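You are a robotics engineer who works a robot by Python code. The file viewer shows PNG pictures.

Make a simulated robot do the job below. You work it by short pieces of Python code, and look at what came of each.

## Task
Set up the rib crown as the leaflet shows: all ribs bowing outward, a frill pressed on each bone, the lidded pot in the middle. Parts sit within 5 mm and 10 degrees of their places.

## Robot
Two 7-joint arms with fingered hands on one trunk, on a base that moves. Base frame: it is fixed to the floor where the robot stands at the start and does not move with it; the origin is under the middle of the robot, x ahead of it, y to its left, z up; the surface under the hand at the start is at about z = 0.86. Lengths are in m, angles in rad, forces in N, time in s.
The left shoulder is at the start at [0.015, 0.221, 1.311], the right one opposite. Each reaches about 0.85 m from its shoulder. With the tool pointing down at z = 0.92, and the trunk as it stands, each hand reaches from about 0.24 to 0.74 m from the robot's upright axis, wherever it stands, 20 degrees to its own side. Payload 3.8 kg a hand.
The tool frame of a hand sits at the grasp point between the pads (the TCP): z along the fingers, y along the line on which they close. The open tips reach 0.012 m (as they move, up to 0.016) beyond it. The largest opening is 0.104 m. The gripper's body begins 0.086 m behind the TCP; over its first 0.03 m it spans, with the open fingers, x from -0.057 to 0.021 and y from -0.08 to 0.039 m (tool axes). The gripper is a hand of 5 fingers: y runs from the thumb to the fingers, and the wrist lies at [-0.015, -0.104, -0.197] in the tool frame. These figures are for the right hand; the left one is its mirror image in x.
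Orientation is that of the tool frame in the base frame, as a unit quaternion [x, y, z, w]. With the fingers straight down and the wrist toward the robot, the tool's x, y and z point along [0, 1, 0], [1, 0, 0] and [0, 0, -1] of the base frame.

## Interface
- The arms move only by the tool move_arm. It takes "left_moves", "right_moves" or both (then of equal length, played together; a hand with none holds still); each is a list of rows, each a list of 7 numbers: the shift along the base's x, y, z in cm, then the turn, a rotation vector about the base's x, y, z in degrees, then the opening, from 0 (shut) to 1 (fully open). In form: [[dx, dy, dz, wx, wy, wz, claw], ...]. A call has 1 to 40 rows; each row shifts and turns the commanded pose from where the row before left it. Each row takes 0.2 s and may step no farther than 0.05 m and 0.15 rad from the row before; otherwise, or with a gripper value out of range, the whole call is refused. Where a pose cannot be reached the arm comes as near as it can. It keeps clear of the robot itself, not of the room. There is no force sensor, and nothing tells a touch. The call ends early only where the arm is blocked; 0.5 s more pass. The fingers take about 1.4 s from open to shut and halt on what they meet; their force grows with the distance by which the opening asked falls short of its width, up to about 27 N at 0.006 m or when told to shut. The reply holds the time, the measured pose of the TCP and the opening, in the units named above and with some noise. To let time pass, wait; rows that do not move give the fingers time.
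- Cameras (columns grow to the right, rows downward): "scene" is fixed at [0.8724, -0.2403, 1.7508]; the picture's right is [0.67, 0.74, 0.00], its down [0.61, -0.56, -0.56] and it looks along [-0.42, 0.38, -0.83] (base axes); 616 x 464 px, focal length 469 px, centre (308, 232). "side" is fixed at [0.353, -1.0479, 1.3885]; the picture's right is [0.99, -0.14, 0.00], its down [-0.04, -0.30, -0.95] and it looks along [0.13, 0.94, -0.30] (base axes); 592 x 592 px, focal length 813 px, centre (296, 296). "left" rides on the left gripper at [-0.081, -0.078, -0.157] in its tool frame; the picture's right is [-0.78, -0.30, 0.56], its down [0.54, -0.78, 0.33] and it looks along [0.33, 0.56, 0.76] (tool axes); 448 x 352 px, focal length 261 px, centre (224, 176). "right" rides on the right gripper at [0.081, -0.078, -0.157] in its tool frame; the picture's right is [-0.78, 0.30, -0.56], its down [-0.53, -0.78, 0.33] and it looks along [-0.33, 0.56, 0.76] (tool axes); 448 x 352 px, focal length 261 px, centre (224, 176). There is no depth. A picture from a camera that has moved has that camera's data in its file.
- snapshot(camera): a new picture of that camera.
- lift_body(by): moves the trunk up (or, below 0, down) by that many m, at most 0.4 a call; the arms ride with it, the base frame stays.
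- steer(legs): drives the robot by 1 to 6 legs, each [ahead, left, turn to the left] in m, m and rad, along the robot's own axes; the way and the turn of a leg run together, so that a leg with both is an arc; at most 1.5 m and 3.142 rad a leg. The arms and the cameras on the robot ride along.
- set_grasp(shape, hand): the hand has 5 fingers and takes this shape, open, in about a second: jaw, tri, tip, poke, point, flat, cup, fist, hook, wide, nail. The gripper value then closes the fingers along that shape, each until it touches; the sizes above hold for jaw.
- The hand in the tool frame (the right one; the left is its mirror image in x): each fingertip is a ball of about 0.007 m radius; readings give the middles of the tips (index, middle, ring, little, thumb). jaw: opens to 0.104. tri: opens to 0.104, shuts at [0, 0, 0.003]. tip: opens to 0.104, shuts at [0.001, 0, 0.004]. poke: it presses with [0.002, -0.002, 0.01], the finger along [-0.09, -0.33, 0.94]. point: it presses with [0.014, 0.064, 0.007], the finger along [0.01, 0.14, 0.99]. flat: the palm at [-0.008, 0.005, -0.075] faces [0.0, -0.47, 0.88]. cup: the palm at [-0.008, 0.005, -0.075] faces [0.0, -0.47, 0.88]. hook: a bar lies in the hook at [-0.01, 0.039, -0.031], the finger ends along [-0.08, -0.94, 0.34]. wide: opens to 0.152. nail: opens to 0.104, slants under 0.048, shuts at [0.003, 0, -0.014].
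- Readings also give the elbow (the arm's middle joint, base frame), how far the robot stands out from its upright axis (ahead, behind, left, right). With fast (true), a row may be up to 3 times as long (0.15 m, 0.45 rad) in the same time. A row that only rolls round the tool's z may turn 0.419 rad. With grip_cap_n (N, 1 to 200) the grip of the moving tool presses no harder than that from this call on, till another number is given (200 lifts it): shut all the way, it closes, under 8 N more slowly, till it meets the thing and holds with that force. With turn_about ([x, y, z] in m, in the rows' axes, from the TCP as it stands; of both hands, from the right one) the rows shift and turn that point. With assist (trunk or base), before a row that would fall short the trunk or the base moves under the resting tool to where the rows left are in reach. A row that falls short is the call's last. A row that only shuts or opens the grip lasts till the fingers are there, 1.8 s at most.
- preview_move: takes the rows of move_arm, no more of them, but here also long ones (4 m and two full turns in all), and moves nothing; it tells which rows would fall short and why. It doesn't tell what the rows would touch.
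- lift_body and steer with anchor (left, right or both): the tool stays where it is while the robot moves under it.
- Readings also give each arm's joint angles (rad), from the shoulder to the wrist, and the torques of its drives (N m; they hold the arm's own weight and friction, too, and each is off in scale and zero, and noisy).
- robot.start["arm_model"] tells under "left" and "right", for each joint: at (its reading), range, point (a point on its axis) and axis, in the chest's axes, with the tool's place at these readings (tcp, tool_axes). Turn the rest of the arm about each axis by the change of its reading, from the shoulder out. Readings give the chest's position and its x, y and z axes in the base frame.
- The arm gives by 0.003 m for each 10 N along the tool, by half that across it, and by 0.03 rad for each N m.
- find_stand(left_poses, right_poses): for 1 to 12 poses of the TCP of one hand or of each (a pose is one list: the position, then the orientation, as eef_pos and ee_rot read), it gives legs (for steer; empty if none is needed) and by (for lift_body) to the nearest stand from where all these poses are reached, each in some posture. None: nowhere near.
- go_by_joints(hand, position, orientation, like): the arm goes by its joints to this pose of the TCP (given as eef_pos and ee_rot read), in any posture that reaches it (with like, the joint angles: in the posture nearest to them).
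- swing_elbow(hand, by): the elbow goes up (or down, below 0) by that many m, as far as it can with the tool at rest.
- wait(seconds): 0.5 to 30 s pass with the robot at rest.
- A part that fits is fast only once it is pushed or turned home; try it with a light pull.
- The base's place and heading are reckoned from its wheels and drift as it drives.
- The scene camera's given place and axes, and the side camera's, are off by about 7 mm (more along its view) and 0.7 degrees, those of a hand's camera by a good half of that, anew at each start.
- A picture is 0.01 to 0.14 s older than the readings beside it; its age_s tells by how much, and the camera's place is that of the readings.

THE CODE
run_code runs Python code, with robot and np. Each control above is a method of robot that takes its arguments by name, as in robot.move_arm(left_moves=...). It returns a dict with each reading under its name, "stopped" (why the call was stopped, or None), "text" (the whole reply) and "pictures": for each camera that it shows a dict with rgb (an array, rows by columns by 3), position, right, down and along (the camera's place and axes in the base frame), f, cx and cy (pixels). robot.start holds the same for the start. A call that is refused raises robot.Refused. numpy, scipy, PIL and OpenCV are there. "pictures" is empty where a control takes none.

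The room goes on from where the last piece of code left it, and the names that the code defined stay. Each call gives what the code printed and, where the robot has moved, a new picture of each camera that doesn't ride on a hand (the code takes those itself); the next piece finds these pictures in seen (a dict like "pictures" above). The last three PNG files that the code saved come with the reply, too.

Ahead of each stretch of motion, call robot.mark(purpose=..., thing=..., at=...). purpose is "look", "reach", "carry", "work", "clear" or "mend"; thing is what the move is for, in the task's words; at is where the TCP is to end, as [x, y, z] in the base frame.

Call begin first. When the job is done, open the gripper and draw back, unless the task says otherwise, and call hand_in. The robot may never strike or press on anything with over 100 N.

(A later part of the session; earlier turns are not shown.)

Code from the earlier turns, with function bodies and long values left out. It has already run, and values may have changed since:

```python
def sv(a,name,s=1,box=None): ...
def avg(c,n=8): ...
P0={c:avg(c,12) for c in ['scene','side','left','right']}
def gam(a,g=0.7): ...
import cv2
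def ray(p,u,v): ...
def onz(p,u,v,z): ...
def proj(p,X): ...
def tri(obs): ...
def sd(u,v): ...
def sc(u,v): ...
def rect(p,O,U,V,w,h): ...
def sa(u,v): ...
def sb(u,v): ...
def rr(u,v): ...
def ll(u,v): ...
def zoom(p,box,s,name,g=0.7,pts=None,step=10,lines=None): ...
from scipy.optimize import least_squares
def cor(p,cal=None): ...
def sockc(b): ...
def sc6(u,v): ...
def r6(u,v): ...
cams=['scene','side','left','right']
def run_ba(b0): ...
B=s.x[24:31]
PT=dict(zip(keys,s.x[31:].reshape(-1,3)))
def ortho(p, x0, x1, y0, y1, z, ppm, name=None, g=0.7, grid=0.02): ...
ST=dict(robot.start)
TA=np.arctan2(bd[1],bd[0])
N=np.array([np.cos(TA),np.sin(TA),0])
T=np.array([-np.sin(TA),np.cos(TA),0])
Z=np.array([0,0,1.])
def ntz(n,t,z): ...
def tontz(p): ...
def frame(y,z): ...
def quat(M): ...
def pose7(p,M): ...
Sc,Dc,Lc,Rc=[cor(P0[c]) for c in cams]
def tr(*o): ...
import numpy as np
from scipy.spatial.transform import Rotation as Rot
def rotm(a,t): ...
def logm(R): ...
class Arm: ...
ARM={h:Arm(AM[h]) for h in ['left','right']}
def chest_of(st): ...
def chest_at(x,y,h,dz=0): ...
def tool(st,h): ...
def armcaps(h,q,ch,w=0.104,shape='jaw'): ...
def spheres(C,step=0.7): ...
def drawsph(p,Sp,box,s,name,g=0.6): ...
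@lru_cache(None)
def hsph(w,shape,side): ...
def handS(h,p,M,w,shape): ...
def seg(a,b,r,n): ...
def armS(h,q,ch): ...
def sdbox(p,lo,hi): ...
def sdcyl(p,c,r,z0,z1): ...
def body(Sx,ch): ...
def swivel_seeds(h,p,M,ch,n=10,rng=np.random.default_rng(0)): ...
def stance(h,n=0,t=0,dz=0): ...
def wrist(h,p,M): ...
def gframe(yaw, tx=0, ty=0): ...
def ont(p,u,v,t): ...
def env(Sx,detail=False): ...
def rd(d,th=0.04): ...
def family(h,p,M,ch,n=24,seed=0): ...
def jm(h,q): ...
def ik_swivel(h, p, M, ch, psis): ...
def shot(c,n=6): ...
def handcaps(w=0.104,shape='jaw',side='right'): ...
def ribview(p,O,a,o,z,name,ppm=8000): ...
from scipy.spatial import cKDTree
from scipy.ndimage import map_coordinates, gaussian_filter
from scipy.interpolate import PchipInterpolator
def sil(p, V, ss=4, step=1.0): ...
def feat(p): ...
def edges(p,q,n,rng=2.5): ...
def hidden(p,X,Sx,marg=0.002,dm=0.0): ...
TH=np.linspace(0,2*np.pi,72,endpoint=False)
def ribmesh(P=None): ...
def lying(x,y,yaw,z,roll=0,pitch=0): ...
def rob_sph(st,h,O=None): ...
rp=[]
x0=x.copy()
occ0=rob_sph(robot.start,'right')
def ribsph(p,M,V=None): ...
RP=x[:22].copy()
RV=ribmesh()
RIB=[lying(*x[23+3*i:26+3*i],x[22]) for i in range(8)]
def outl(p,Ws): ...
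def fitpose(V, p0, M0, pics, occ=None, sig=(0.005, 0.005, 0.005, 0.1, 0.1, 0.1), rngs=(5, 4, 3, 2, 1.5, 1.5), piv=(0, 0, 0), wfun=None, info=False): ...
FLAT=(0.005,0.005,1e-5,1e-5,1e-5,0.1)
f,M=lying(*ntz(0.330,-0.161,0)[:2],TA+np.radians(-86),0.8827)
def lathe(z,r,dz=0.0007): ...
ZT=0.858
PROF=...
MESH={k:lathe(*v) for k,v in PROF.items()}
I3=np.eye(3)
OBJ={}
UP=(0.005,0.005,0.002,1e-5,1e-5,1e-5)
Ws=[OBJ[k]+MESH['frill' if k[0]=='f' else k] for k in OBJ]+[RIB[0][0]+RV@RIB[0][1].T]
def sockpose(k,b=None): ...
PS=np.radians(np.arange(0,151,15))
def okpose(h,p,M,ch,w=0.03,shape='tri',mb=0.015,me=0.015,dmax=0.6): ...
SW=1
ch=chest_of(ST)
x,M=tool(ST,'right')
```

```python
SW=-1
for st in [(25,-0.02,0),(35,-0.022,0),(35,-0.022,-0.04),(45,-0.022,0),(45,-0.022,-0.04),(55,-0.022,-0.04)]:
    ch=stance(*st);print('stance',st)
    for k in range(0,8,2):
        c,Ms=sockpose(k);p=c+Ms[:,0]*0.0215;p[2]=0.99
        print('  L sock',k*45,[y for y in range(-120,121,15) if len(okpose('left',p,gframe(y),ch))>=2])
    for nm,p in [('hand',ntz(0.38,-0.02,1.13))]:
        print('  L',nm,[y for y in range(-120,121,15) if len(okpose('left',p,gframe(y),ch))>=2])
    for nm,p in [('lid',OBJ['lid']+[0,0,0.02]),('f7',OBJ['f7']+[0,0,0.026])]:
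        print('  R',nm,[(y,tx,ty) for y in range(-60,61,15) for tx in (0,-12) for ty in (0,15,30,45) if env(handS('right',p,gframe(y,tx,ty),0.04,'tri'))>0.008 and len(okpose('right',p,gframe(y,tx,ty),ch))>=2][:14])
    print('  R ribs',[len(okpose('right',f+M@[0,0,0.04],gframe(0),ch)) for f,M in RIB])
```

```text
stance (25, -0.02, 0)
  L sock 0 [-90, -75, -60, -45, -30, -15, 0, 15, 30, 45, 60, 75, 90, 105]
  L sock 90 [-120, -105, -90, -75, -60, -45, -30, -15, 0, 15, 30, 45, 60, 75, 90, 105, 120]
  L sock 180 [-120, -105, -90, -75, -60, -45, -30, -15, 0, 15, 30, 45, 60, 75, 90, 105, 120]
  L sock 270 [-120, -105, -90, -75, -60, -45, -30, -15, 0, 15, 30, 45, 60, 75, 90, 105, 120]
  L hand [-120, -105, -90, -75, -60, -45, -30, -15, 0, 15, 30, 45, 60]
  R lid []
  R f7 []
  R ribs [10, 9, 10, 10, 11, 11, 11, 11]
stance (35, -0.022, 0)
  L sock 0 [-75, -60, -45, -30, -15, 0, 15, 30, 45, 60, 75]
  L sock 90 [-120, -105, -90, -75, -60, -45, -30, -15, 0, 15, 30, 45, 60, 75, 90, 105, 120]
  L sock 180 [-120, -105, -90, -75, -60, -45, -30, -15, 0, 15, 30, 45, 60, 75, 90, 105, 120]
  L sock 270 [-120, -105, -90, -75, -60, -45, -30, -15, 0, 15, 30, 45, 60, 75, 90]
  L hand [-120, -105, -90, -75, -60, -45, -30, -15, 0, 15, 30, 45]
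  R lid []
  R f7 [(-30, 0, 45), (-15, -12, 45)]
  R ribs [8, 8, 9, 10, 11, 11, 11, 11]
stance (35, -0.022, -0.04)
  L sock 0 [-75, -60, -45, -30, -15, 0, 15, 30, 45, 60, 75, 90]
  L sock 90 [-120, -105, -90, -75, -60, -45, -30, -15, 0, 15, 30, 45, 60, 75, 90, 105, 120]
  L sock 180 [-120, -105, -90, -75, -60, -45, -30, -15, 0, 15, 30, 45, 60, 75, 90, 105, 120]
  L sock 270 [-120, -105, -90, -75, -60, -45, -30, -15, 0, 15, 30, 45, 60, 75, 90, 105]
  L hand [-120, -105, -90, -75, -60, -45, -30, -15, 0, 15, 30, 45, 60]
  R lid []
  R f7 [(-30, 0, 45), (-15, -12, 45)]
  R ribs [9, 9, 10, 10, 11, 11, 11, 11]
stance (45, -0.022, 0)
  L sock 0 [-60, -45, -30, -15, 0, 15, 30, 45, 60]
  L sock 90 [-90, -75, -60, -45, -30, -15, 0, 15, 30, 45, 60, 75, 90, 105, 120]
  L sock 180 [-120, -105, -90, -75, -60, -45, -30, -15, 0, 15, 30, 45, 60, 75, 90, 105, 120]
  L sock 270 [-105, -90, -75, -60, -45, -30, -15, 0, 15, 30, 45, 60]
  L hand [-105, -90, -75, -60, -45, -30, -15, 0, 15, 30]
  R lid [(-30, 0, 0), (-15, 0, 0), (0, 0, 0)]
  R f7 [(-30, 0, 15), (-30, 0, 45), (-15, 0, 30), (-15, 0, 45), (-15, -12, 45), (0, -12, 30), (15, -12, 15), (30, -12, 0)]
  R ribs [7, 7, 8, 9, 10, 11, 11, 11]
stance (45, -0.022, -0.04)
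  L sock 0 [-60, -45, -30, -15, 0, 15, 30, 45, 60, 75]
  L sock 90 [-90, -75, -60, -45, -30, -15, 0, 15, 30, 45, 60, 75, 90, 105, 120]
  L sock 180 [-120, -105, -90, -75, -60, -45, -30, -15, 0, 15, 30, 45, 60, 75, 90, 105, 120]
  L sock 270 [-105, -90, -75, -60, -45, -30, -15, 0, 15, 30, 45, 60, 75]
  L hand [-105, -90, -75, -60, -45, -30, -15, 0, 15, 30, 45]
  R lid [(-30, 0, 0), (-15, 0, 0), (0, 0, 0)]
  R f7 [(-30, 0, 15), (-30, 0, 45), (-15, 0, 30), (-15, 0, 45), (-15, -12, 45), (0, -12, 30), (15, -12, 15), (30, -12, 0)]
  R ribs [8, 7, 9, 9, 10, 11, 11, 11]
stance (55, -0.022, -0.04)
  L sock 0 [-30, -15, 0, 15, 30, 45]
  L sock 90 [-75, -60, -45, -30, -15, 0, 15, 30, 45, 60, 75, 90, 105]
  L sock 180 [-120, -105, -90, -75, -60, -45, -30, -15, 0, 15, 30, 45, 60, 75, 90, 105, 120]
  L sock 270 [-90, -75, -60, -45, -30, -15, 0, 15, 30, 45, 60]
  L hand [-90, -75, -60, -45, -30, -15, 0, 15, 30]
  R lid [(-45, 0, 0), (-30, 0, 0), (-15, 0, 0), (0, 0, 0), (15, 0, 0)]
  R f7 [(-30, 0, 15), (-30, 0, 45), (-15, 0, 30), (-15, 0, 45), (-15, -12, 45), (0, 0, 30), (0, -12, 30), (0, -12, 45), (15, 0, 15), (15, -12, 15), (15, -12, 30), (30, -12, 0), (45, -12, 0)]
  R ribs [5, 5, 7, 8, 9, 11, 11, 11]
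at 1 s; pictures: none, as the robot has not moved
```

```python
def swivel(h,q,ch):
    x,M,Pj,A=ARM[h].fk(q,ch);sg=1 if h=='left' else -1;s=Pj[1];u=Pj[5]-s;u/=np.linalg.norm(u)
    dn=-Z+u*u[2];dn/=np.linalg.norm(dn);sd_=np.cross(u,dn)*sg;e=Pj[3]-s
    return np.degrees(np.arctan2(e@sd_,e@dn))
def ik_sw(h,p,M,ch,q0,sw,rate=6):
    q,e=ARM[h].ik(p,M,ch,q0)
    for _ in range(2):
        x,R_,Pj,A=ARM[h].fk(q,ch);J=np.vstack([np.cross(A,x-Pj).T,A.T]);nv=np.linalg.svd(J)[2][-1]
        s0=swivel(h,q,ch);g=(swivel(h,q+nv*1e-3,ch)-s0)/1e-3
        st=np.clip(np.clip(sw-s0,-rate,rate)/(g if abs(g)>5 else 5*np.sign(g)),-0.15,0.15)
        q2,e2=ARM[h].ik(p,M,ch,q+nv*st)
        if e2<=max(e,2e-4) and jm(h,q2)>=min(0.1,jm(h,q)): q,e=q2,e2
    return q,e
def slerp(M0,M1,t): return Rot.from_rotvec(logm(M1@M0.T)*t).as_matrix()@M0
def make_path(wps,vl=0.035,va=0.13,rnd=0.04,ease=(True,True),vend=None,n=None):
    # wps: list of (p,M,opening). rounded corners, eased ends. returns list of poses (one per row)
    P_=[];R_=[];O_=[];K=40
    for (a,A,oa),(b,Bm,ob) in zip(wps[:-1],wps[1:]):
        m=max(np.linalg.norm(b-a)/vl,np.linalg.norm(logm(Bm@A.T))/va,0.02);k=max(2,int(np.ceil(m*K)))
        rv=logm(Bm@A.T);t=np.arange(k)/k
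        P_.append(a+(b-a)*t[:,None]);R_.append((Rot.from_rotvec(rv*t[:,None])*Rot.from_matrix(A)).as_quat());O_.append(oa+(ob-oa)*t)
    P_=np.vstack(P_+[wps[-1][0][None]]);Q=np.vstack(R_+[Rot.from_matrix(wps[-1][1]).as_quat()[None]]);O_=np.r_[np.concatenate(O_),wps[-1][2]]
    for i in range(1,len(Q)):
        if Q[i]@Q[i-1]<0: Q[i]=-Q[i]
    A_=np.c_[P_,Q,O_];w=min(int(rnd/vl*K),len(A_)//2-1)
    if w>1:
        pad=np.vstack([2*A_[0]-A_[w:0:-1],A_,2*A_[-1]-A_[-2:-w-2:-1]]);ker=np.hanning(2*w+3)[1:-1];ker/=ker.sum()
        A_=np.stack([np.convolve(pad[:,j],ker,'valid') for j in range(8)],1)
    Lr=(len(A_)-1)/K;steps=[]
    head=[0.35,0.7] if ease[0] else [];tail=[0.7,0.4,0.15] if ease[1] else []
    if Lr<sum(head)+sum(tail):
        m=max(1,int(np.ceil(Lr/0.45)));steps=np.sin(np.pi*(np.arange(m)+0.5)/m)
    else: steps=np.array(head+[1]*int(np.ceil(Lr-sum(head)-sum(tail)))+tail)
    if n is not None and n!=len(steps): steps=np.interp(np.linspace(0,1,n),np.linspace(0,1,len(steps)),steps)
    s=np.cumsum(steps)/np.sum(steps)*(len(A_)-1)
    A_=np.stack([np.interp(s,np.arange(len(A_)),A_[:,j]) for j in range(8)],1)
    return [(a[:3],Rot.from_quat(a[3:7]).as_matrix(),float(np.clip(a[7],0,1))) for a in A_]
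def sim(h,path,ch,q,sw=50,shape='tri',verbose=False,extra=None):
    out=[];worst={}
    for i,(p,M,o) in enumerate(path):
        c=ch[i] if isinstance(ch,list) else ch
        q2,e=ik_sw(h,p,M,c,q,sw) if sw is not None else ARM[h].ik(p,M,c,q)
        Sx=np.vstack([handS(h,p,M,o*0.104,shape),armS(h,q2,c)]);d=env(Sx,True);d['body']=float(body(np.vstack([Sx[:-28],Sx[-23:]]),c))
        if extra: d.update(extra(Sx,i))
        d['jm']=jm(h,q2);d['-err']=-float(e);d['-dq']=-float(np.abs(q2-q).max());q=q2;out.append(q)
        for k,v in d.items():
            if k not in worst or v<worst[k][0]: worst[k]=(round(v,3),i)
        if verbose: print(i,np.round(q,2),round(swivel(h,q,c)),rd({k:v for k,v in d.items() if k[0]!='-'},0.03))
    return out,{k:v for k,v in worst.items() if v[0]<0.04 or k=='jm'}
chA=stance(80,0,-0.035,-0.12);chA0=stance(80,0,-0.035);chB=stance(45,-0.02,-0.04)
Mst=gframe(15,2,58);pst=OBJ['stand']*[1,1,0]+[0,0,0.9325]
x0_,M0_=tool(ST,'right');pre=ntz(0.56,-0.19,1.07)
print(swivel('right',ST['right_joint angles'],chest_of(ST)),swivel('left',ST['left_joint angles'],chest_of(ST)))
qcur=np.array(ST['right_joint angles']);qalt=qcur.copy();qalt[4]+=np.pi;qalt[5]*=-1;qalt[6]+=np.pi
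def ribgrasp(i,a=0.04):
    f,M=RIB[i];sg=1 if i==1 else -1
    c=f+M@[0.0014,0,a];c[2]=0.8845;nrm=M@[np.cos(0.13),0,-np.sin(0.13)]
    return c,frame(sg*nrm,-Z)
def present(i,az,foot):
    # rib upright, outward direction at azimuth az (deg from N), foot at given place -> right tool pose
    o=rotm(Z,np.radians(az))@N;Mr=np.stack([o,np.cross(Z,o),Z],1);f,M=RIB[i];c,Mg=ribgrasp(i)
    return foot+Mr@(M.T@(c-f)),Mr@M.T@Mg
for q0 in (qcur,qalt):
    print('----')
    qs,w=sim('right',make_path([(x0_,M0_,1),(pre,Mst,.7)]),chest_of(ST),q0,60);print(np.round(qs[-1],2),w)
    chs=[stance(-22.8+102.8*t,-0.02*np.sin(np.pi*t),-0.035*t) for t in np.linspace(0,1,20)]+[stance(80,0,-0.035,-0.03*k) for k in range(1,5)]
    qs,w=sim('right',[(pre,Mst,.7)]*24,chs,qs[-1],60);print(np.round(qs[-1],2),w)
    qs,w=sim('right',make_path([(pre,Mst,.7),(ntz(0.79,-0.19,1.0),Mst,.7),(pst-T*0.06+Z*0.02,Mst,.7),(pst,Mst,.7)]),chA,qs[-1],60);print(np.round(qs[-1],2),w)
    qs,w=sim('right',[(pre,Mst,.7)]*5,chB,qs[0],50)
    c,Mg=ribgrasp(4);qs,w=sim('right',make_path([(pre,Mst,.7),(c+Z*0.06,Mg,.3),(c,Mg,.3)]),chB,qs[-1],50);qp=qs[-1];print('pick',np.round(qp,2),w)
    for i,az in [(4,210),(4,240),(4,270),(4,300),(4,330),(1,-30),(1,0),(1,30),(1,60)]:
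        c,Mg=ribgrasp(i);pp,Mp=present(i,az,ntz(0.43,-0.04,1.0));q1=ARM['right'].ik(c,Mg,chB,qp)[0]
        qs,w=sim('right',make_path([(c,Mg,.2),(c+Z*0.09,Mg,.2),(pp,Mp,.2)]),chB,q1,50);print(i,az,np.round(qs[-1],2),w)
```

```text
66.78352050102468 55.33452804037607
----
[ 0.89  0.22 -0.59  0.97 -1.62  1.24 -2.97] {'jm': (0.03, 11), '-err': (-0.076, 10), '-dq': (-0.436, 8)}
[-0.73  0.16  2.1   1.77 -1.28  1.76 -2.89] {'jm': (0.03, 21), '-err': (-0.088, 1), '-dq': (-0.697, 11)}
[-0.45  0.68  1.33  1.13 -1.6   1.16 -2.97] {'wall': (0.009, 16), 'leaflet': (0.016, 13), 'prop': (0.033, 16), 'jm': (0.03, 16), '-err': (-0.096, 7), '-dq': (-0.397, 15)}
pick [-1.12  0.99  0.56  2.09 -2.83  0.95 -1.72] {'table': (0.015, 12), 'jm': (0.03, 12), '-err': (-0.005, 0), '-dq': (-0.485, 0)}
4 210 [-1.12  2.54  0.43  2.25 -2.33  1.98 -1.74] {'table': (0.027, 0), 'jm': (0.03, 17), '-err': (-0.115, 17), '-dq': (-0.314, 8)}
4 240 [-1.12  2.54  0.3   2.43 -2.83  1.98 -1.82] {'table': (0.026, 0), 'jm': (0.03, 19), '-err': (-0.093, 19), '-dq': (-0.844, 8)}
4 270 [-1.12  2.54  0.47  2.48 -2.83  1.95 -2.01] {'table': (0.026, 0), 'jm': (0.03, 21), '-err': (-0.307, 16), '-dq': (-0.983, 20)}
4 300 [-1.12  1.55  0.86  2.48 -2.83  0.7  -2.97] {'table': (0.027, 0), 'jm': (0.03, 23), '-err': (-0.262, 23), '-dq': (-0.753, 6)}
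4 330 [-1.12  1.43  0.63  1.59 -2.83 -1.24 -2.97] {'table': (0.027, 0), 'jm': (0.03, 26), '-err': (-0.252, 26), '-dq': (-0.541, 6)}
1 -30 [-1.03  0.41  0.07  2.38 -1.52 -0.65 -2.7 ] {'table': (0.027, 0), 'body': (-0.02, 6), 'jm': (0.03, 13), '-err': (-0.061, 3), '-dq': (-0.453, 3)}
1 0 [-0.65 -0.23  0.69  2.22 -1.42  0.83 -2.97] {'table': (0.026, 0), 'body': (-0.022, 9), 'jm': (0.03, 17), '-err': (-0.059, 3), '-dq': (-0.447, 2)}
1 30 [-0.5   0.2   0.7   1.91 -1.2   1.23 -2.97] {'table': (0.027, 0), 'body': (-0.017, 1), 'jm': (0.03, 17), '-err': (-0.057, 3), '-dq': (-0.453, 3)}
1 60 [-0.09  0.33  0.66  1.53 -1.3   1.83 -2.97] {'table': (0.026, 0), 'body': (-0.017, 1), 'jm': (0.03, 19), '-err': (-0.057, 3), '-dq': (-0.446, 3)}
----
[ 1.34 -0.1  -1.05  0.06  2.18 -1.35 -0.5 ] {'jm': (0.03, 11), '-err': (-0.007, 11), '-dq': (-0.385, 10)}
[-1.12  0.92  1.11  0.06  2.83 -1.98 -0.65] {'jm': (0.03, 23), '-err': (-0.175, 23), '-dq': (-0.389, 15)}
[-0.14  1.25  1.13  0.06  1.77 -1.33 -0.49] {'wall': (0.009, 16), 'leaflet': (0.012, 16), 'prop': (0.033, 16), 'jm': (0.03, 7), '-err': (-0.167, 0), '-dq': (-0.256, 8)}
pick [ 0.77  0.82 -0.39  0.06  1.13 -0.85 -0.14] {'table': (0.015, 12), 'jm': (0.03, 0), '-err': (-0.25, 8), '-dq': (-0.187, 8)}
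4 210 [ 0.81 -0.24 -2.54  0.06  0.64 -1.98  0.83] {'table': (-0.036, 17), 'leaflet': (-0.03, 5), 'prop': (-0.016, 5), 'jm': (0.03, 17), '-err': (-0.289, 5), '-dq': (-0.315, 15)}
4 240 [ 0.56 -0.18 -2.51  0.06  0.12 -1.88  1.11] {'table': (-0.065, 11), 'leaflet': (-0.031, 6), 'prop': (-0.025, 6), 'body': (0.021, 19), 'jm': (0.03, 0), '-err': (-0.314, 7), '-dq': (-0.351, 8)}
4 270 [ 0.34  0.13 -2.54  0.06 -0.49 -1.9   1.64] {'table': (-0.064, 8), 'leaflet': (-0.02, 6), 'prop': (-0.012, 7), 'jm': (0.03, 21), '-err': (-0.338, 7), '-dq': (-0.768, 8)}
4 300 [ 0.63  0.79  0.77  0.06  1.64 -1.98 -2.97] {'table': (-0.058, 9), 'bench': (-0.041, 13), 'jm': (0.03, 23), '-err': (-0.337, 23), '-dq': (-1.167, 7)}
4 330 [ 0.83  0.73  0.    0.06  2.08 -1.98 -2.97] {'table': (-0.041, 18), 'bench': (-0.05, 10), 'jm': (0.03, 26), '-err': (-0.315, 7), '-dq': (-0.584, 7)}
1 -30 [ 0.32  0.13  2.02  0.06  1.45 -1.69 -1.31] {'table': (-0.063, 13), 'bench': (-0.084, 9), 'jm': (0.03, 0), '-err': (-0.365, 3), '-dq': (-0.262, 14)}
1 0 [ 0.34  0.49  0.79  0.06  2.02 -1.72 -0.82] {'table': (-0.065, 15), 'bench': (-0.052, 0), 'jm': (0.03, 0), '-err': (-0.363, 3), '-dq': (-0.224, 2)}
1 30 [ 0.53  0.64  0.56  0.06  1.72 -1.89 -0.59] {'table': (-0.024, 17), 'bench': (-0.052, 0), 'jm': (0.03, 0), '-err': (-0.36, 3), '-dq': (-0.231, 2)}
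1 60 [ 0.77  0.67 -1.02  0.06  2.83 -1.98 -0.56] {'table': (0.026, 0), 'bench': (-0.052, 0), 'jm': (0.03, 19), '-err': (-0.36, 3), '-dq': (-1.009, 15)}
at 1 s; pictures: none, as the robot has not moved
```

```python
def ang1(a,u,v):
    u=u-a*(a@u);v=v-a*(a@v);return np.arctan2(a@np.cross(u,v),u@v)
def dec3(R_,a1,a2,a3):
    tgt=a1@(R_@a3);Cc=(a1@a2)*(a2@a3);A=a1@a3-Cc;Bb=a1@np.cross(a2,a3);r=np.hypot(A,Bb);ph=np.arctan2(Bb,A);dl=np.arccos(np.clip((tgt-Cc)/r,-1,1));out=[]
    for t2 in (ph+dl,ph-dl):
        R2=rotm(a2,t2);t1=ang1(a1,R2@a3,R_@a3);R3=(rotm(a1,t1)@R2).T@R_;v=np.cross(a3,a2);out.append(np.array([t1,t2,ang1(a3,v,R3@v)]))
    return out
def wrap(q,rg):
    mid=rg.mean(1);return (q-mid+np.pi)%(2*np.pi)-np.pi+mid
for h,A in ARM.items():
    A.q4=np.linspace(0.0,2.6,261);A.d4=np.array([np.linalg.norm(A.pt[3]+rotm(A.ax[3],t-A.at[3])@(A.pt[5]-A.pt[3])-A.pt[1]) for t in A.q4]);k=A.d4.argmax();print(h,A.q4[k],A.d4[k],A.d4[251]);A.q4=A.q4[k:];A.d4=A.d4[k:]
    A.wl=A.R.T@(A.pt[5]-A.tcp)
def aik(h,p,M,ch,sw):
    # returns the solutions for elbow swing sw (deg): list of q (shoulder branch with |q3| small first; wrist q6<0 first)
    A=ARM[h];sg=1 if h=='left' else -1;Mc=ch[1].T@M;w=ch[1].T@(p-ch[0])+Mc@A.wl;s=A.pt[1];d=np.linalg.norm(w-s)
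    if d>A.d4[0] or d<A.d4[-1]: return []
    q4=np.interp(-d,-A.d4,A.q4);R4=rotm(A.ax[3],q4-A.at[3]);u0=A.pt[3]+R4@(A.pt[5]-A.pt[3])-s;u0/=np.linalg.norm(u0);e0=A.pt[3]-s;e0=e0-u0*(e0@u0);e0/=np.linalg.norm(e0)
    u=(w-s)/d;zc=ch[1][2];dn=-zc+u*(u@zc);dn/=np.linalg.norm(dn);e=np.cos(np.radians(sw))*dn+np.sin(np.radians(sw))*np.cross(u,dn)*sg
    Rs=np.stack([u,e,np.cross(u,e)],1)@np.stack([u0,e0,np.cross(u0,e0)]);Rw=(Rs@R4).T@Mc@A.R.T
    sh=sorted([wrap(t+A.at[:3],A.rg[:3]) for t in dec3(Rs,*A.ax[:3])],key=lambda q:q[1]>np.pi/2)
    wr=sorted([wrap(t+A.at[4:],A.rg[4:]) for t in dec3(Rw,*A.ax[4:])],key=lambda q:q[1])
    return [np.r_[a,q4,b] for a in sh for b in wr]
for h in ARM:
    q=np.array(ST[h+'_joint angles']);ch=chest_of(ST);x,M,_,_=ARM[h].fk(q,ch);print(q,np.round(aik(h,x,M,ch,swivel(h,q,ch)),2))
def scan(h,p,M,ch,name='',sws=(20,40,60,80,100,120),w=0.03):
    print(name,'hand',rd(env(handS(h,p,M,w,'tri'),True),0.03),'body %.3f'%body(handS(h,p,M,w,'tri'),ch))
    for sw in sws:
        Q=aik(h,p,M,ch,sw)
        if not Q: print('   out of reach');break
        a=armS(h,Q[0],ch);print('   sw',sw,np.round(Q[0],2),'jm %.2f'%jm(h,Q[0]),'| alt',np.round(Q[1][4:],2),'env %.3f body %.3f'%(env(a),body(a[5:],ch)))
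scan('right',pst,Mst,chA,'stand',w=0.07)
c,Mg=ribgrasp(0);scan('right',c,Mg,chB,'rib0');c,Mg=ribgrasp(7);scan('right',c,Mg,chB,'rib7')
for i,az in [(4,210),(4,255),(4,300),(1,0),(1,45)]:
    scan('right',*present(i,az,ntz(0.43,-0.04,1.0)),chB,'present %d %d'%(i,az),sws=(30,60,90))
```

```text
left 0.19 0.6229408495952715 0.25110195443330907
right 0.19 0.6227886230674892 0.2512041025249876
[ 0.272  1.134  0.215  2.094  1.121 -1.599  0.384] [[ 0.27  1.13  0.21  2.09  1.12 -1.6   0.38]
 [ 0.27  1.13  0.21  2.09 -2.02  1.6  -2.76]
 [ 3.41  2.01 -2.93  2.09  1.12 -1.6   0.38]
 [ 3.41  2.01 -2.93  2.09 -2.02  1.6  -2.76]]
[ 1.381  0.232 -1.131  1.682 -2.388  1.778 -1.972] [[ 1.38  0.23 -1.13  1.68  0.75 -1.78  1.17]
 [ 1.38  0.23 -1.13  1.68 -2.39  1.78 -1.97]
 [-1.76  2.91  2.01  1.68  0.75 -1.78  1.17]
 [-1.76  2.91  2.01  1.68 -2.39  1.78 -1.97]]
stand hand {'wall': 0.01, 'leaflet': 0.021} body 0.583
   sw 20 [-0.25  0.74  1.47  1.02  1.38 -1.3  -0.02] jm 0.70 | alt [-1.76  1.3   3.12] env 0.022 body 0.231
   sw 40 [-0.5   0.77  1.34  1.02  1.69 -1.14 -0.02] jm 0.66 | alt [-1.45  1.14  3.13] env 0.036 body 0.235
   sw 60 [-0.74  0.82  1.22  1.02  2.03 -0.99 -0.07] jm 0.41 | alt [-1.11  0.99  3.07] env 0.042 body 0.246
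   sw 80 [-0.99  0.89  1.11  1.02  2.41 -0.86 -0.19] jm 0.16 | alt [-0.73  0.86  2.95] env 0.045 body 0.260
   sw 100 [-1.26  0.98  1.03  1.02  2.85 -0.78 -0.38] jm -0.11 | alt [-0.29  0.78  2.76] env 0.048 body 0.273
   sw 120 [-1.56  1.08  0.98  1.02 -2.96 -0.77 -0.61] jm -0.40 | alt [0.19 0.77 2.53] env 0.044 body 0.285
rib0 hand {'table': 0.014} body 0.128
   sw 20 [-0.97 -0.58  0.48  2.54  0.02 -0.82  0.15] jm -0.18 | alt [-3.12  0.82 -2.99] env 0.193 body -0.057
   sw 40 [-1.12 -0.26  0.36  2.54 -0.12 -0.83  0.58] jm -0.03 | alt [ 3.02  0.83 -2.56] env 0.183 body 0.032
   sw 60 [-1.23  0.07  0.3   2.54 -0.24 -0.89  1.  ] jm -0.08 | alt [ 2.9   0.89 -2.15] env 0.177 body 0.104
   sw 80 [-1.33  0.4   0.26  2.54 -0.31 -0.98  1.37] jm -0.18 | alt [ 2.83  0.98 -1.77] env 0.173 body 0.107
   sw 100 [-1.43  0.73  0.26  2.54 -0.35 -1.08  1.72] jm -0.28 | alt [ 2.8   1.08 -1.42] env 0.173 body 0.113
   sw 120 [-1.59  1.06  0.34  2.54 -0.33 -1.19  2.05] jm -0.44 | alt [ 2.81  1.19 -1.09] env 0.175 body 0.120
rib7 hand {'table': 0.014, 'leaflet': 0.029} body 0.458
   sw 20 [ 0.    0.38  0.67  1.54  0.14 -1.14  0.28] jm 0.79 | alt [-3.    1.14 -2.86] env 0.089 body 0.146
   sw 40 [-0.16  0.6   0.51  1.54  0.3  -1.09  0.53] jm 0.92 | alt [-2.84  1.09 -2.62] env 0.094 body 0.181
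   sw 60 [-0.3   0.83  0.36  1.54  0.44 -1.01  0.77] jm 0.85 | alt [-2.7   1.01 -2.37] env 0.100 body 0.223
   sw 80 [-0.43  1.07  0.23  1.54  0.56 -0.9   1.02] jm 0.72 | alt [-2.58  0.9  -2.12] env 0.107 body 0.264
   sw 100 [-0.54  1.32  0.1   1.54  0.65 -0.77  1.28] jm 0.61 | alt [-2.49  0.77 -1.87] env 0.114 body 0.293
   sw 120 [ 2.    1.56 -2.69  1.54  0.7  -0.62  1.56] jm -0.12 | alt [-2.44  0.62 -1.59] env 0.108 body 0.308
present 4 210 hand {} body 0.134
   sw 30 [ 0.05  0.49 -0.78  1.99 -1.33 -2.04 -0.02] jm -0.04 | alt [1.81 2.04 3.12] env 0.117 body 0.120
   sw 60 [ 0.54  0.73 -1.32  1.99 -0.85 -2.41  0.22] jm -0.41 | alt [ 2.29  2.41 -2.92] env 0.117 body 0.136
   sw 90 [ 1.14  0.69 -1.98  1.99 -0.01 -2.59  0.86] jm -0.59 | alt [ 3.13  2.59 -2.29] env 0.127 body 0.118
present 4 255 hand {} body 0.082
   sw 30 [-0.75  0.64 -0.31  2.36 -1.54 -1.08  0.32] jm 0.15 | alt [ 1.6   1.08 -2.83] env 0.117 body 0.073
   sw 60 [-0.35  1.08 -0.77  2.36 -1.3  -1.53  0.39] jm 0.15 | alt [ 1.84  1.53 -2.76] env 0.118 body 0.072
   sw 90 [ 0.88  1.18 -2.05  2.36 -1.01 -1.95  0.57] jm 0.06 | alt [ 2.13  1.95 -2.57] env 0.121 body 0.070
present 4 300 hand {} body 0.213
   sw 30 [-0.73 -0.22  0.62  2.26  1.96 -1.   -3.13] jm -0.13 | alt [-1.18  1.    0.01] env 0.117 body 0.005
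   sw 60 [-0.98  0.21  0.45  2.26  2.49 -0.64  2.78] jm 0.17 | alt [-0.65  0.64 -0.36] env 0.121 body 0.122
   sw 90 [-1.19  0.67  0.36  2.26 -2.84 -0.56  1.98] jm -0.04 | alt [ 0.3   0.56 -1.16] env 0.144 body 0.190
present 1 0 hand {} body 0.237
   sw 30 [-0.69 -0.19  0.66  2.22  1.77 -0.78  0.16] jm 0.21 | alt [-1.38  0.78 -2.99] env 0.114 body 0.013
   sw 60 [-0.95  0.23  0.48  2.22  2.38 -0.38 -0.23] jm 0.21 | alt [-0.76  0.38  2.91] env 0.116 body 0.123
   sw 90 [-1.17  0.67  0.39  2.22 -2.42 -0.37 -1.51] jm -0.02 | alt [0.73 0.37 1.63] env 0.152 body 0.202
present 1 45 hand {} body 0.304
   sw 30 [-0.3   0.28  0.7   1.73  1.9  -1.54  0.18] jm 0.46 | alt [-1.24  1.54 -2.96] env 0.114 body 0.115
   sw 60 [-0.56  0.62  0.5   1.73  2.31 -1.22 -0.01] jm 0.56 | alt [-0.84  1.22  3.13] env 0.114 body 0.186
   sw 90 [-0.81  1.    0.36  1.73  2.83 -1.01 -0.36] jm 0.03 | alt [-0.31  1.01  2.78] env 0.118 body 0.258
at 1 s; pictures: none, as the robot has not moved
```

```python
def simj(h,q0,q1,ch,w=0.104,shape='tri',n=25):
    worst={};tr_=[]
    for t in np.linspace(0,1,n):
        q=q0+(q1-q0)*t;x,M,_,_=ARM[h].fk(q,ch);Sx=np.vstack([handS(h,x,M,w,shape),armS(h,q,ch)]);d=env(Sx,True);d['body']=float(body(np.vstack([Sx[:-28],Sx[-23:]]),ch));tr_.append(tontz(x))
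        for k,v in d.items(): worst[k]=min(worst.get(k,9),v)
    return rd(worst,0.15),np.array(tr_)
ch0=chest_of(ST);qcur=np.array(ST['right_joint angles'])
Mst=gframe(12,0,58)
for g,wr in [((12,0,58),(0.47,-0.2,1.2)),((0,0,30),(0.47,-0.2,1.25)),((0,0,45),(0.48,-0.24,1.2)),((-10,0,10),(0.48,-0.22,1.3))]:
    M=gframe(*g);p=ntz(*wr)-M@ARM['right'].wl;print(g,tontz(p))
    for sw in (30,55):
        q1=aik('right',p,M,ch0,sw)[0];w,tr_=simj('right',qcur,q1,ch0);print('  ',sw,np.round(q1,2),w,tr_[::6].round(2).tolist())
        for chx in (stance(30,-0.025,-0.02),chA0,chA):
            q=aik('right',p,M,chx,sw);print('       ',np.round(q[0],2) if q else None,round(jm('right',q[0]),2) if q else None)
```

```text
(12, 0, 58) [ 0.5357 -0.0069  1.1082]
   30 [ 0.88 -0.02 -0.72  1.15  1.36 -1.03  0.31] {'leaflet': 0.041, 'prop': 0.045, 'body': 0.117} [[0.47, -0.15, 1.19], [0.44, 0.06, 1.28], [0.56, -0.02, 1.43], [0.67, -0.12, 1.25], [0.54, -0.01, 1.11]]
        [ 0.01  0.53  0.31  1.99  1.16 -1.09  0.65] 0.52
        [-0.45 -0.17  1.69  2.31  1.49 -1.4   0.37] 0.21
        [-0.57  0.11  1.88  2.38  1.62 -1.5   0.74] 0.13
   55 [ 1.08  0.13 -1.09  1.15  1.73 -0.81  0.32] {'leaflet': 0.049, 'prop': 0.051} [[0.47, -0.15, 1.19], [0.43, 0.06, 1.25], [0.54, 0.01, 1.39], [0.65, -0.08, 1.23], [0.54, -0.01, 1.11]]
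        [-0.11  0.9   0.18  1.99  1.35 -0.76  0.78] 0.52
        [-0.87 -0.18  1.48  2.31  1.72 -1.02  0.36] 0.21
        [-0.98 -0.    1.79  2.38  1.85 -1.12  0.68] 0.13
(0, 0, 30) [ 0.5744 -0.0884  1.0867]
   30 [ 0.94 -0.03 -0.69  1.2   0.78 -1.17  0.48] {'leaflet': 0.024, 'prop': 0.041, 'body': 0.125} [[0.47, -0.15, 1.19], [0.47, 0.06, 1.29], [0.56, -0.02, 1.45], [0.68, -0.16, 1.3], [0.57, -0.09, 1.09]]
        [ 0.09  0.58  0.32  2.04  0.7  -1.4   0.72] 0.48
        [-0.49 -0.07  1.76  2.36  1.04 -1.53  0.39] 0.15
        [-0.65  0.26  1.98  2.36  1.25 -1.77  0.68] 0.15
   55 [ 1.14  0.14 -1.05  1.2   1.08 -0.98  0.64] {'leaflet': 0.027, 'prop': 0.041} [[0.47, -0.15, 1.19], [0.45, 0.05, 1.26], [0.55, 0.01, 1.4], [0.67, -0.12, 1.28], [0.57, -0.09, 1.09]]
        [-0.05  0.95  0.22  2.04  0.88 -1.15  0.98] 0.48
        [-0.91 -0.12  1.6   2.36  1.22 -1.18  0.56] 0.15
        [-1.05  0.1   1.93  2.36  1.46 -1.4   0.76] 0.11
(0, 0, 45) [ 0.5844 -0.09    1.0711]
   30 [ 0.92  0.01 -0.67  1.07  1.08 -0.99  0.37] {'leaflet': 0.005, 'prop': 0.038, 'body': 0.128} [[0.47, -0.15, 1.19], [0.46, 0.05, 1.28], [0.58, -0.04, 1.43], [0.69, -0.18, 1.26], [0.58, -0.09, 1.07]]
        [-0.02  0.54  0.41  1.95  0.92 -1.16  0.66] 0.57
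        [-0.46 -0.12  1.79  2.2   1.26 -1.39  0.32] 0.28
        [-0.6   0.12  1.96  2.27  1.39 -1.57  0.63] 0.24
   55 [ 1.09  0.16 -1.06  1.07  1.41 -0.8   0.45] {'leaflet': 0.007, 'prop': 0.038} [[0.47, -0.15, 1.19], [0.45, 0.04, 1.25], [0.56, -0.0, 1.38], [0.68, -0.13, 1.24], [0.58, -0.09, 1.07]]
        [-0.19  0.89  0.31  1.95  1.08 -0.87  0.88] 0.57
        [-0.87 -0.17  1.57  2.2   1.47 -1.03  0.4 ] 0.23
        [-0.99 -0.02  1.84  2.27  1.61 -1.2   0.65] 0.16
(-10, 0, 10) [ 0.5914 -0.1899  1.1084]
   30 [ 1.05 -0.03 -0.64  1.15  0.45 -1.36  0.49] {'leaflet': 0.076, 'prop': 0.14, 'body': 0.139} [[0.47, -0.15, 1.19], [0.49, 0.05, 1.31], [0.58, -0.04, 1.49], [0.68, -0.23, 1.35], [0.59, -0.19, 1.11]]
        [ 0.19  0.66  0.37  2.01  0.45 -1.7   0.64] 0.31
        [-0.56  0.08  1.88  2.31  0.77 -1.73  0.34] 0.2
        [-0.78  0.39  2.11  2.24  0.99 -2.    0.52] 0.01
   55 [ 1.23  0.14 -1.01  1.15  0.77 -1.23  0.68] {'leaflet': 0.076, 'prop': 0.14} [[0.47, -0.15, 1.19], [0.48, 0.04, 1.28], [0.58, -0.02, 1.44], [0.68, -0.19, 1.32], [0.59, -0.19, 1.11]]
        [ 0.    1.02  0.3   2.01  0.73 -1.51  0.93] 0.5
        [-0.96 -0.03  1.76  2.31  1.   -1.44  0.58] 0.19
        [-1.15  0.18  2.07  2.24  1.26 -1.66  0.69] 0.01
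at 1 s; pictures: none, as the robot has not moved
```

```python
for st in [(80,0,-0.035,0),(74,-0.005,-0.04,0),(80,0,-0.035,-0.06),(80,0,-0.035,-0.12)]:
  for g in [(12,0,58),(12,0,65)]:
    scan('right',pst,gframe(*g),stance(*st),str((st,g)),sws=(10,30,50,70),w=0.068)
```

```text
((80, 0, -0.035, 0), (12, 0, 58)) hand {'wall': 0.012, 'leaflet': 0.011} body 0.572
   sw 10 [-0.09  0.69  1.5   0.73  1.32 -1.17 -0.35] jm 0.70 | alt [-1.83  1.17  2.79] env 0.012 body 0.222
   sw 30 [-0.26  0.71  1.28  0.73  1.64 -1.05 -0.33] jm 0.70 | alt [-1.5   1.05  2.81] env 0.020 body 0.221
   sw 50 [-0.42  0.76  1.07  0.73  1.99 -0.94 -0.37] jm 0.70 | alt [-1.16  0.94  2.77] env 0.027 body 0.227
   sw 70 [-0.58  0.84  0.86  0.73  2.37 -0.84 -0.45] jm 0.49 | alt [-0.77  0.84  2.69] env 0.032 body 0.238
((80, 0, -0.035, 0), (12, 0, 65)) hand {'wall': 0.012, 'leaflet': 0.021} body 0.577
   sw 10 [-0.09  0.77  1.51  0.52  1.46 -1.19 -0.45] jm 0.48 | alt [-1.68  1.19  2.69] env 0.016 body 0.238
   sw 30 [-0.22  0.79  1.27  0.52  1.8  -1.11 -0.46] jm 0.48 | alt [-1.34  1.11  2.68] env 0.024 body 0.237
   sw 50 [-0.35  0.83  1.02  0.52  2.16 -1.03 -0.5 ] jm 0.48 | alt [-0.98  1.03  2.65] env 0.031 body 0.238
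   sw 70 [-0.46  0.89  0.77  0.52  2.54 -0.97 -0.57] jm 0.33 | alt [-0.6   0.97  2.58] env 0.034 body 0.243
((74, -0.005, -0.04, 0), (12, 0, 58)) hand {'wall': 0.012, 'leaflet': 0.011} body 0.579
   sw 10 [ 0.05  0.72  1.29  0.69  1.32 -1.11 -0.34] jm 0.66 | alt [-1.82  1.11  2.8 ] env 0.015 body 0.230
   sw 30 [-0.11  0.77  1.07  0.69  1.65 -1.   -0.33] jm 0.66 | alt [-1.49  1.    2.81] env 0.023 body 0.230
   sw 50 [-0.25  0.84  0.84  0.69  2.   -0.9  -0.36] jm 0.66 | alt [-1.14  0.9   2.78] env 0.030 body 0.237
   sw 70 [-0.38  0.93  0.62  0.69  2.39 -0.8  -0.45] jm 0.47 | alt [-0.75  0.8   2.69] env 0.034 body 0.248
((74, -0.005, -0.04, 0), (12, 0, 65)) hand {'wall': 0.012, 'leaflet': 0.021} body 0.584
   sw 10 [ 0.08  0.81  1.28  0.46  1.48 -1.14 -0.47] jm 0.42 | alt [-1.66  1.14  2.68] env 0.021 body 0.248
   sw 30 [-0.04  0.84  1.02  0.46  1.83 -1.07 -0.47] jm 0.42 | alt [-1.31  1.07  2.67] env 0.028 body 0.246
   sw 50 [-0.14  0.9   0.76  0.46  2.19 -1.   -0.51] jm 0.42 | alt [-0.95  1.    2.63] env 0.033 body 0.248
   sw 70 [-0.22  0.96  0.49  0.46  2.57 -0.95 -0.57] jm 0.30 | alt [-0.58  0.95  2.57] env 0.036 body 0.252
((80, 0, -0.035, -0.06), (12, 0, 58)) hand {'wall': 0.012, 'leaflet': 0.011} body 0.570
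   sw 10 [-0.11  0.64  1.52  0.99  1.25 -1.24 -0.13] jm 0.77 | alt [-1.9   1.24  3.01] env 0.011 body 0.213
   sw 30 [-0.33  0.67  1.35  0.99  1.55 -1.09 -0.11] jm 0.82 | alt [-1.59  1.09  3.04] env 0.024 body 0.213
   sw 50 [-0.55  0.72  1.18  0.99  1.87 -0.93 -0.13] jm 0.61 | alt [-1.27  0.93  3.01] env 0.030 body 0.223
   sw 70 [-0.76  0.8   1.03  0.99  2.25 -0.8  -0.23] jm 0.39 | alt [-0.89  0.8   2.91] env 0.033 body 0.238
((80, 0, -0.035, -0.06), (12, 0, 65)) hand {'wall': 0.012, 'leaflet': 0.021} body 0.575
   sw 10 [-0.12  0.67  1.53  0.88  1.38 -1.25 -0.19] jm 0.76 | alt [-1.77  1.25  2.96] env 0.017 body 0.218
   sw 30 [-0.32  0.69  1.35  0.88  1.69 -1.11 -0.18] jm 0.84 | alt [-1.45  1.11  2.96] env 0.030 body 0.218
   sw 50 [-0.51  0.74  1.16  0.88  2.04 -0.97 -0.23] jm 0.64 | alt [-1.1   0.97  2.91] env 0.040 body 0.225
   sw 70 [-0.7   0.81  0.98  0.88  2.42 -0.86 -0.33] jm 0.44 | alt [-0.72  0.86  2.81] env 0.045 body 0.238
((80, 0, -0.035, -0.12), (12, 0, 58)) hand {'wall': 0.012, 'leaflet': 0.011} body 0.570
   sw 10 [-0.13  0.66  1.54  1.15  1.21 -1.31  0.03] jm 0.69 | alt [-1.93  1.31 -3.11] env 0.011 body 0.215
   sw 30 [-0.38  0.68  1.41  1.15  1.49 -1.14  0.07] jm 0.77 | alt [-1.65  1.14 -3.07] env 0.024 body 0.217
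   sw 50 [-0.64  0.72  1.28  1.15  1.8  -0.96  0.05] jm 0.52 | alt [-1.34  0.96 -3.09] env 0.024 body 0.227
   sw 70 [-0.89  0.79  1.17  1.15  2.16 -0.8  -0.04] jm 0.26 | alt [-0.98  0.8   3.1 ] env 0.027 body 0.243
((80, 0, -0.035, -0.12), (12, 0, 65)) hand {'wall': 0.012, 'leaflet': 0.021} body 0.573
   sw 10 [-0.14  0.66  1.55  1.07  1.33 -1.3  -0.  ] jm 0.71 | alt [-1.81  1.3   3.14] env 0.016 body 0.216
   sw 30 [-0.37  0.68  1.41  1.07  1.63 -1.13  0.02] jm 0.78 | alt [-1.51  1.13 -3.13] env 0.034 body 0.217
   sw 50 [-0.61  0.72  1.26  1.07  1.96 -0.97 -0.03] jm 0.54 | alt [-1.18  0.97  3.12] env 0.044 body 0.226
   sw 70 [-0.85  0.79  1.13  1.07  2.34 -0.83 -0.14] jm 0.30 | alt [-0.81  0.83  3.  ] env 0.048 body 0.242
at 1 s; pictures: none, as the robot has not moved
```

```python
ODO=[np.zeros(3),np.eye(3)]   # world = ODO[0]+ODO[1]@odom
def upd(r):
    ST.update({k:v for k,v in r.items() if k!='pictures'})
    if r.get('stopped'): print('STOPPED',r['stopped'])
    return r
def wtool(h,st=None):
    x,M=tool(st or ST,h);return ODO[0]+ODO[1]@x,ODO[1]@M
def wchest():
    p,R_=chest_of(ST);return ODO[0]+ODO[1]@p,ODO[1]@R_
def toodo(p,M): return ODO[1].T@(p-ODO[0]),ODO[1].T@M
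def mark(purpose,thing,p): robot.mark(purpose=purpose,thing=thing,at=[float(v) for v in ODO[1].T@(np.array(p)-ODO[0])])
def show(h):
    x,M=wtool(h);q=np.array(ST[h+'_joint angles'])
    print(h,'t',ST['t'],'ntz',tontz(x),'w',ST[h+'_grip_width'],'q',np.round(q,2),'sw %.0f'%swivel(h,q,wchest()),'chest z',ST['chest position'][2])
pre=ntz(0.595,-0.105,1.16);Mpre=gframe(0,0,30)
q1=aik('right',pre,Mpre,ch0,45)[0];w,tr_=simj('right',qcur,q1,ch0);print(np.round(q1,2),w,tr_[::4].round(2).tolist())
for chx in (stance(30,-0.025,-0.02),stance(78,0,-0.03)):
    for sw in (20,45,70): q=aik('right',pre,Mpre,chx,sw)[0];print(np.round(q,2),round(jm('right',q),2))
mark('reach','stand',pre)
upd(robot.set_grasp(shape='tri',hand='right'))
r=upd(robot.go_by_joints(hand='right',position=pre.tolist(),orientation=quat(Mpre),like=q1.tolist()));print(r['text']);show('right')
```

```text
[ 1.22  0.04 -0.85  1.08  1.04 -1.15  0.54] {'wall': 0.148, 'leaflet': 0.053, 'prop': 0.094} [[0.47, -0.15, 1.19], [0.47, 0.0, 1.23], [0.49, 0.06, 1.37], [0.57, -0.02, 1.47], [0.67, -0.13, 1.42], [0.68, -0.17, 1.27], [0.6, -0.11, 1.16]]
[ 0.35  0.55  0.37  1.97  0.69 -1.64  0.64] 0.37
[ 0.19  0.91  0.27  1.97  0.95 -1.39  0.88] 0.54
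[-0.02  1.28  0.24  1.97  1.16 -1.09  1.06] 0.54
[-0.43  0.24  1.88  2.29  1.06 -1.8   0.46] 0.2
[-0.83  0.12  1.82  2.29  1.29 -1.46  0.61] 0.23
[-1.24  0.04  1.71  2.29  1.49 -1.09  0.68] -0.09
t: 6.9
left_eef_pos: [0.4307, 0.376, 1.1921]
left_ee_rot: [0.707, 0.708, 0.0, 0.0]
left_grip_width: 0.1023
left_shape: tri
left_fingertips: [[-0.0077, 0.0587, 0.0028], [0.0083, 0.0592, 0.004], [0.0253, -0.0076, -0.0552], [0.0366, -0.0077, -0.0615], [0.0005, -0.0599, 0.0024]]
left_joint angles: [0.274, 1.134, 0.213, 2.093, 1.122, -1.599, 0.384]
left_joint torques: [8.64, 9.89, 6.84, 1.29, -0.3, 0.74, -0.08]
left_elbow: [0.0728, 0.489, 1.2028]
right_eef_pos: [0.588, 0.1338, 1.1592]
right_ee_rot: [0.533, 0.805, 0.142, -0.217]
right_grip_width: 0.1021
right_shape: tri
right_fingertips: [[0.0082, 0.0579, 0.0029], [-0.0093, 0.0598, 0.0034], [-0.0246, -0.0066, -0.0554], [-0.036, -0.0084, -0.0611], [0.0005, -0.0595, 0.0023]]
right_joint angles: [1.213, 0.031, -0.84, 1.075, 1.035, -1.157, 0.532]
right_joint torques: [17.84, -2.33, 3.67, 3.84, 0.05, 0.91, 0.0]
right_elbow: [0.295, -0.2085, 1.2218]
trunk travel left (down, up): [-0.381, 0.075]
robot x, y, heading: [0.0009, 0.0007, 0.002]
stands out: [0.673, 0.316, 0.564, 0.306]
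chest position: [-0.0249, 0.0004, 1.3104]
chest axes: [[0.9999, 0.0, -0.0166], [0.0, 1.0, -0.0001], [0.0166, 0.0001, 0.9999]]
right t 6.9 ntz [ 0.5939 -0.1047  1.1592] w 0.1021 q [ 1.21  0.03 -0.84  1.08  1.03 -1.16  0.53] sw 44 chest z 1.3104
at 7 s; pictures: scene, side
```

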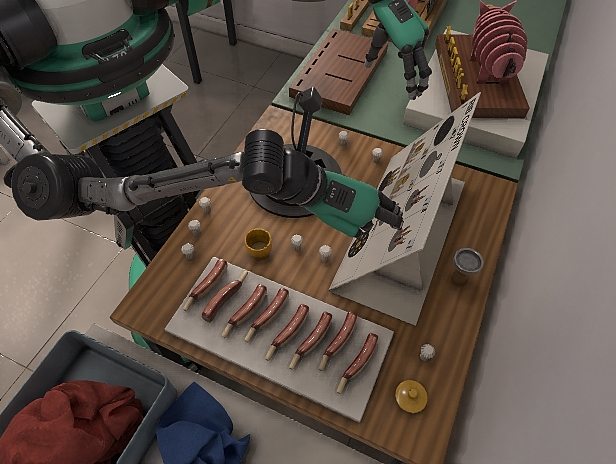

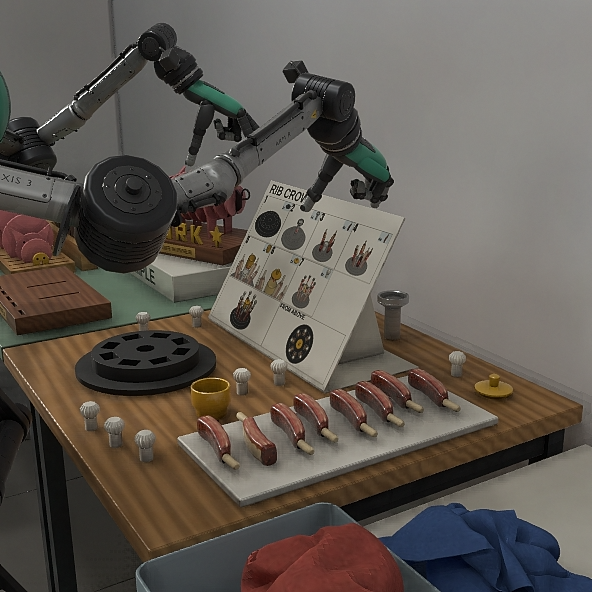

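```python
DB=[]
for c in cams: P0[c]['odo']=0;P0[c]['st']={k:v for k,v in robot.start.items() if k not in('pictures','arm_model','text')}
ODOS=[np.zeros(3)]   # per stance: dx,dy,dtheta
def odo_of(v): return [np.array([v[0],v[1],0.]),rotm(Z,v[2])]
def shot(c,n=6,keep=True):
    p=avg(c,n);p['cam']=c;p['odo']=len(ODOS)-1;p['st']={k:v for k,v in ST.items() if k not in('arm_model','text','pictures')}
    if keep: DB.append(p)
    return p
def W_(p,cal=None,odos=None):
    q=cor(p,cal)
    if p['cam'] in('left','right'):
        o,R_=odo_of((odos or ODOS)[p['odo']]);q['position']=o+R_@q['position']
        for k in('right','down','along'): q[k]=R_@q[k]
    return q
pr=shot('right',10);pd=shot('side',10);psn=shot('scene',10);pl=shot('left',10)
def allW(): return [OBJ[k]+MESH['frill' if k[0]=='f' else k] for k in OBJ]+[f+RV@M.T for f,M in RIB]
zoom(W_(pr),(0,0,448,352),3,'a.png',pts=outl(W_(pr),allW()),step=20)
zoom(W_(psn),(0,60,260,300),4,'b.png',g=0.5,step=20)
print(pr['position'],tool(ST,'right')[0]+tool(ST,'right')[1]@[0.081,-0.078,-0.157],pl['position'],P0['left']['position'],pl['along'],P0['left']['along'])
```

```text
[0.5198 0.0963 1.3367] [0.52   0.0956 1.3359] [0.3513 0.2941 1.3504] [0.3511 0.294  1.3504] [ 0.5567  0.3346 -0.7604] [ 0.5569  0.3346 -0.7603]
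at 7 s; pictures: a.png, b.png
```

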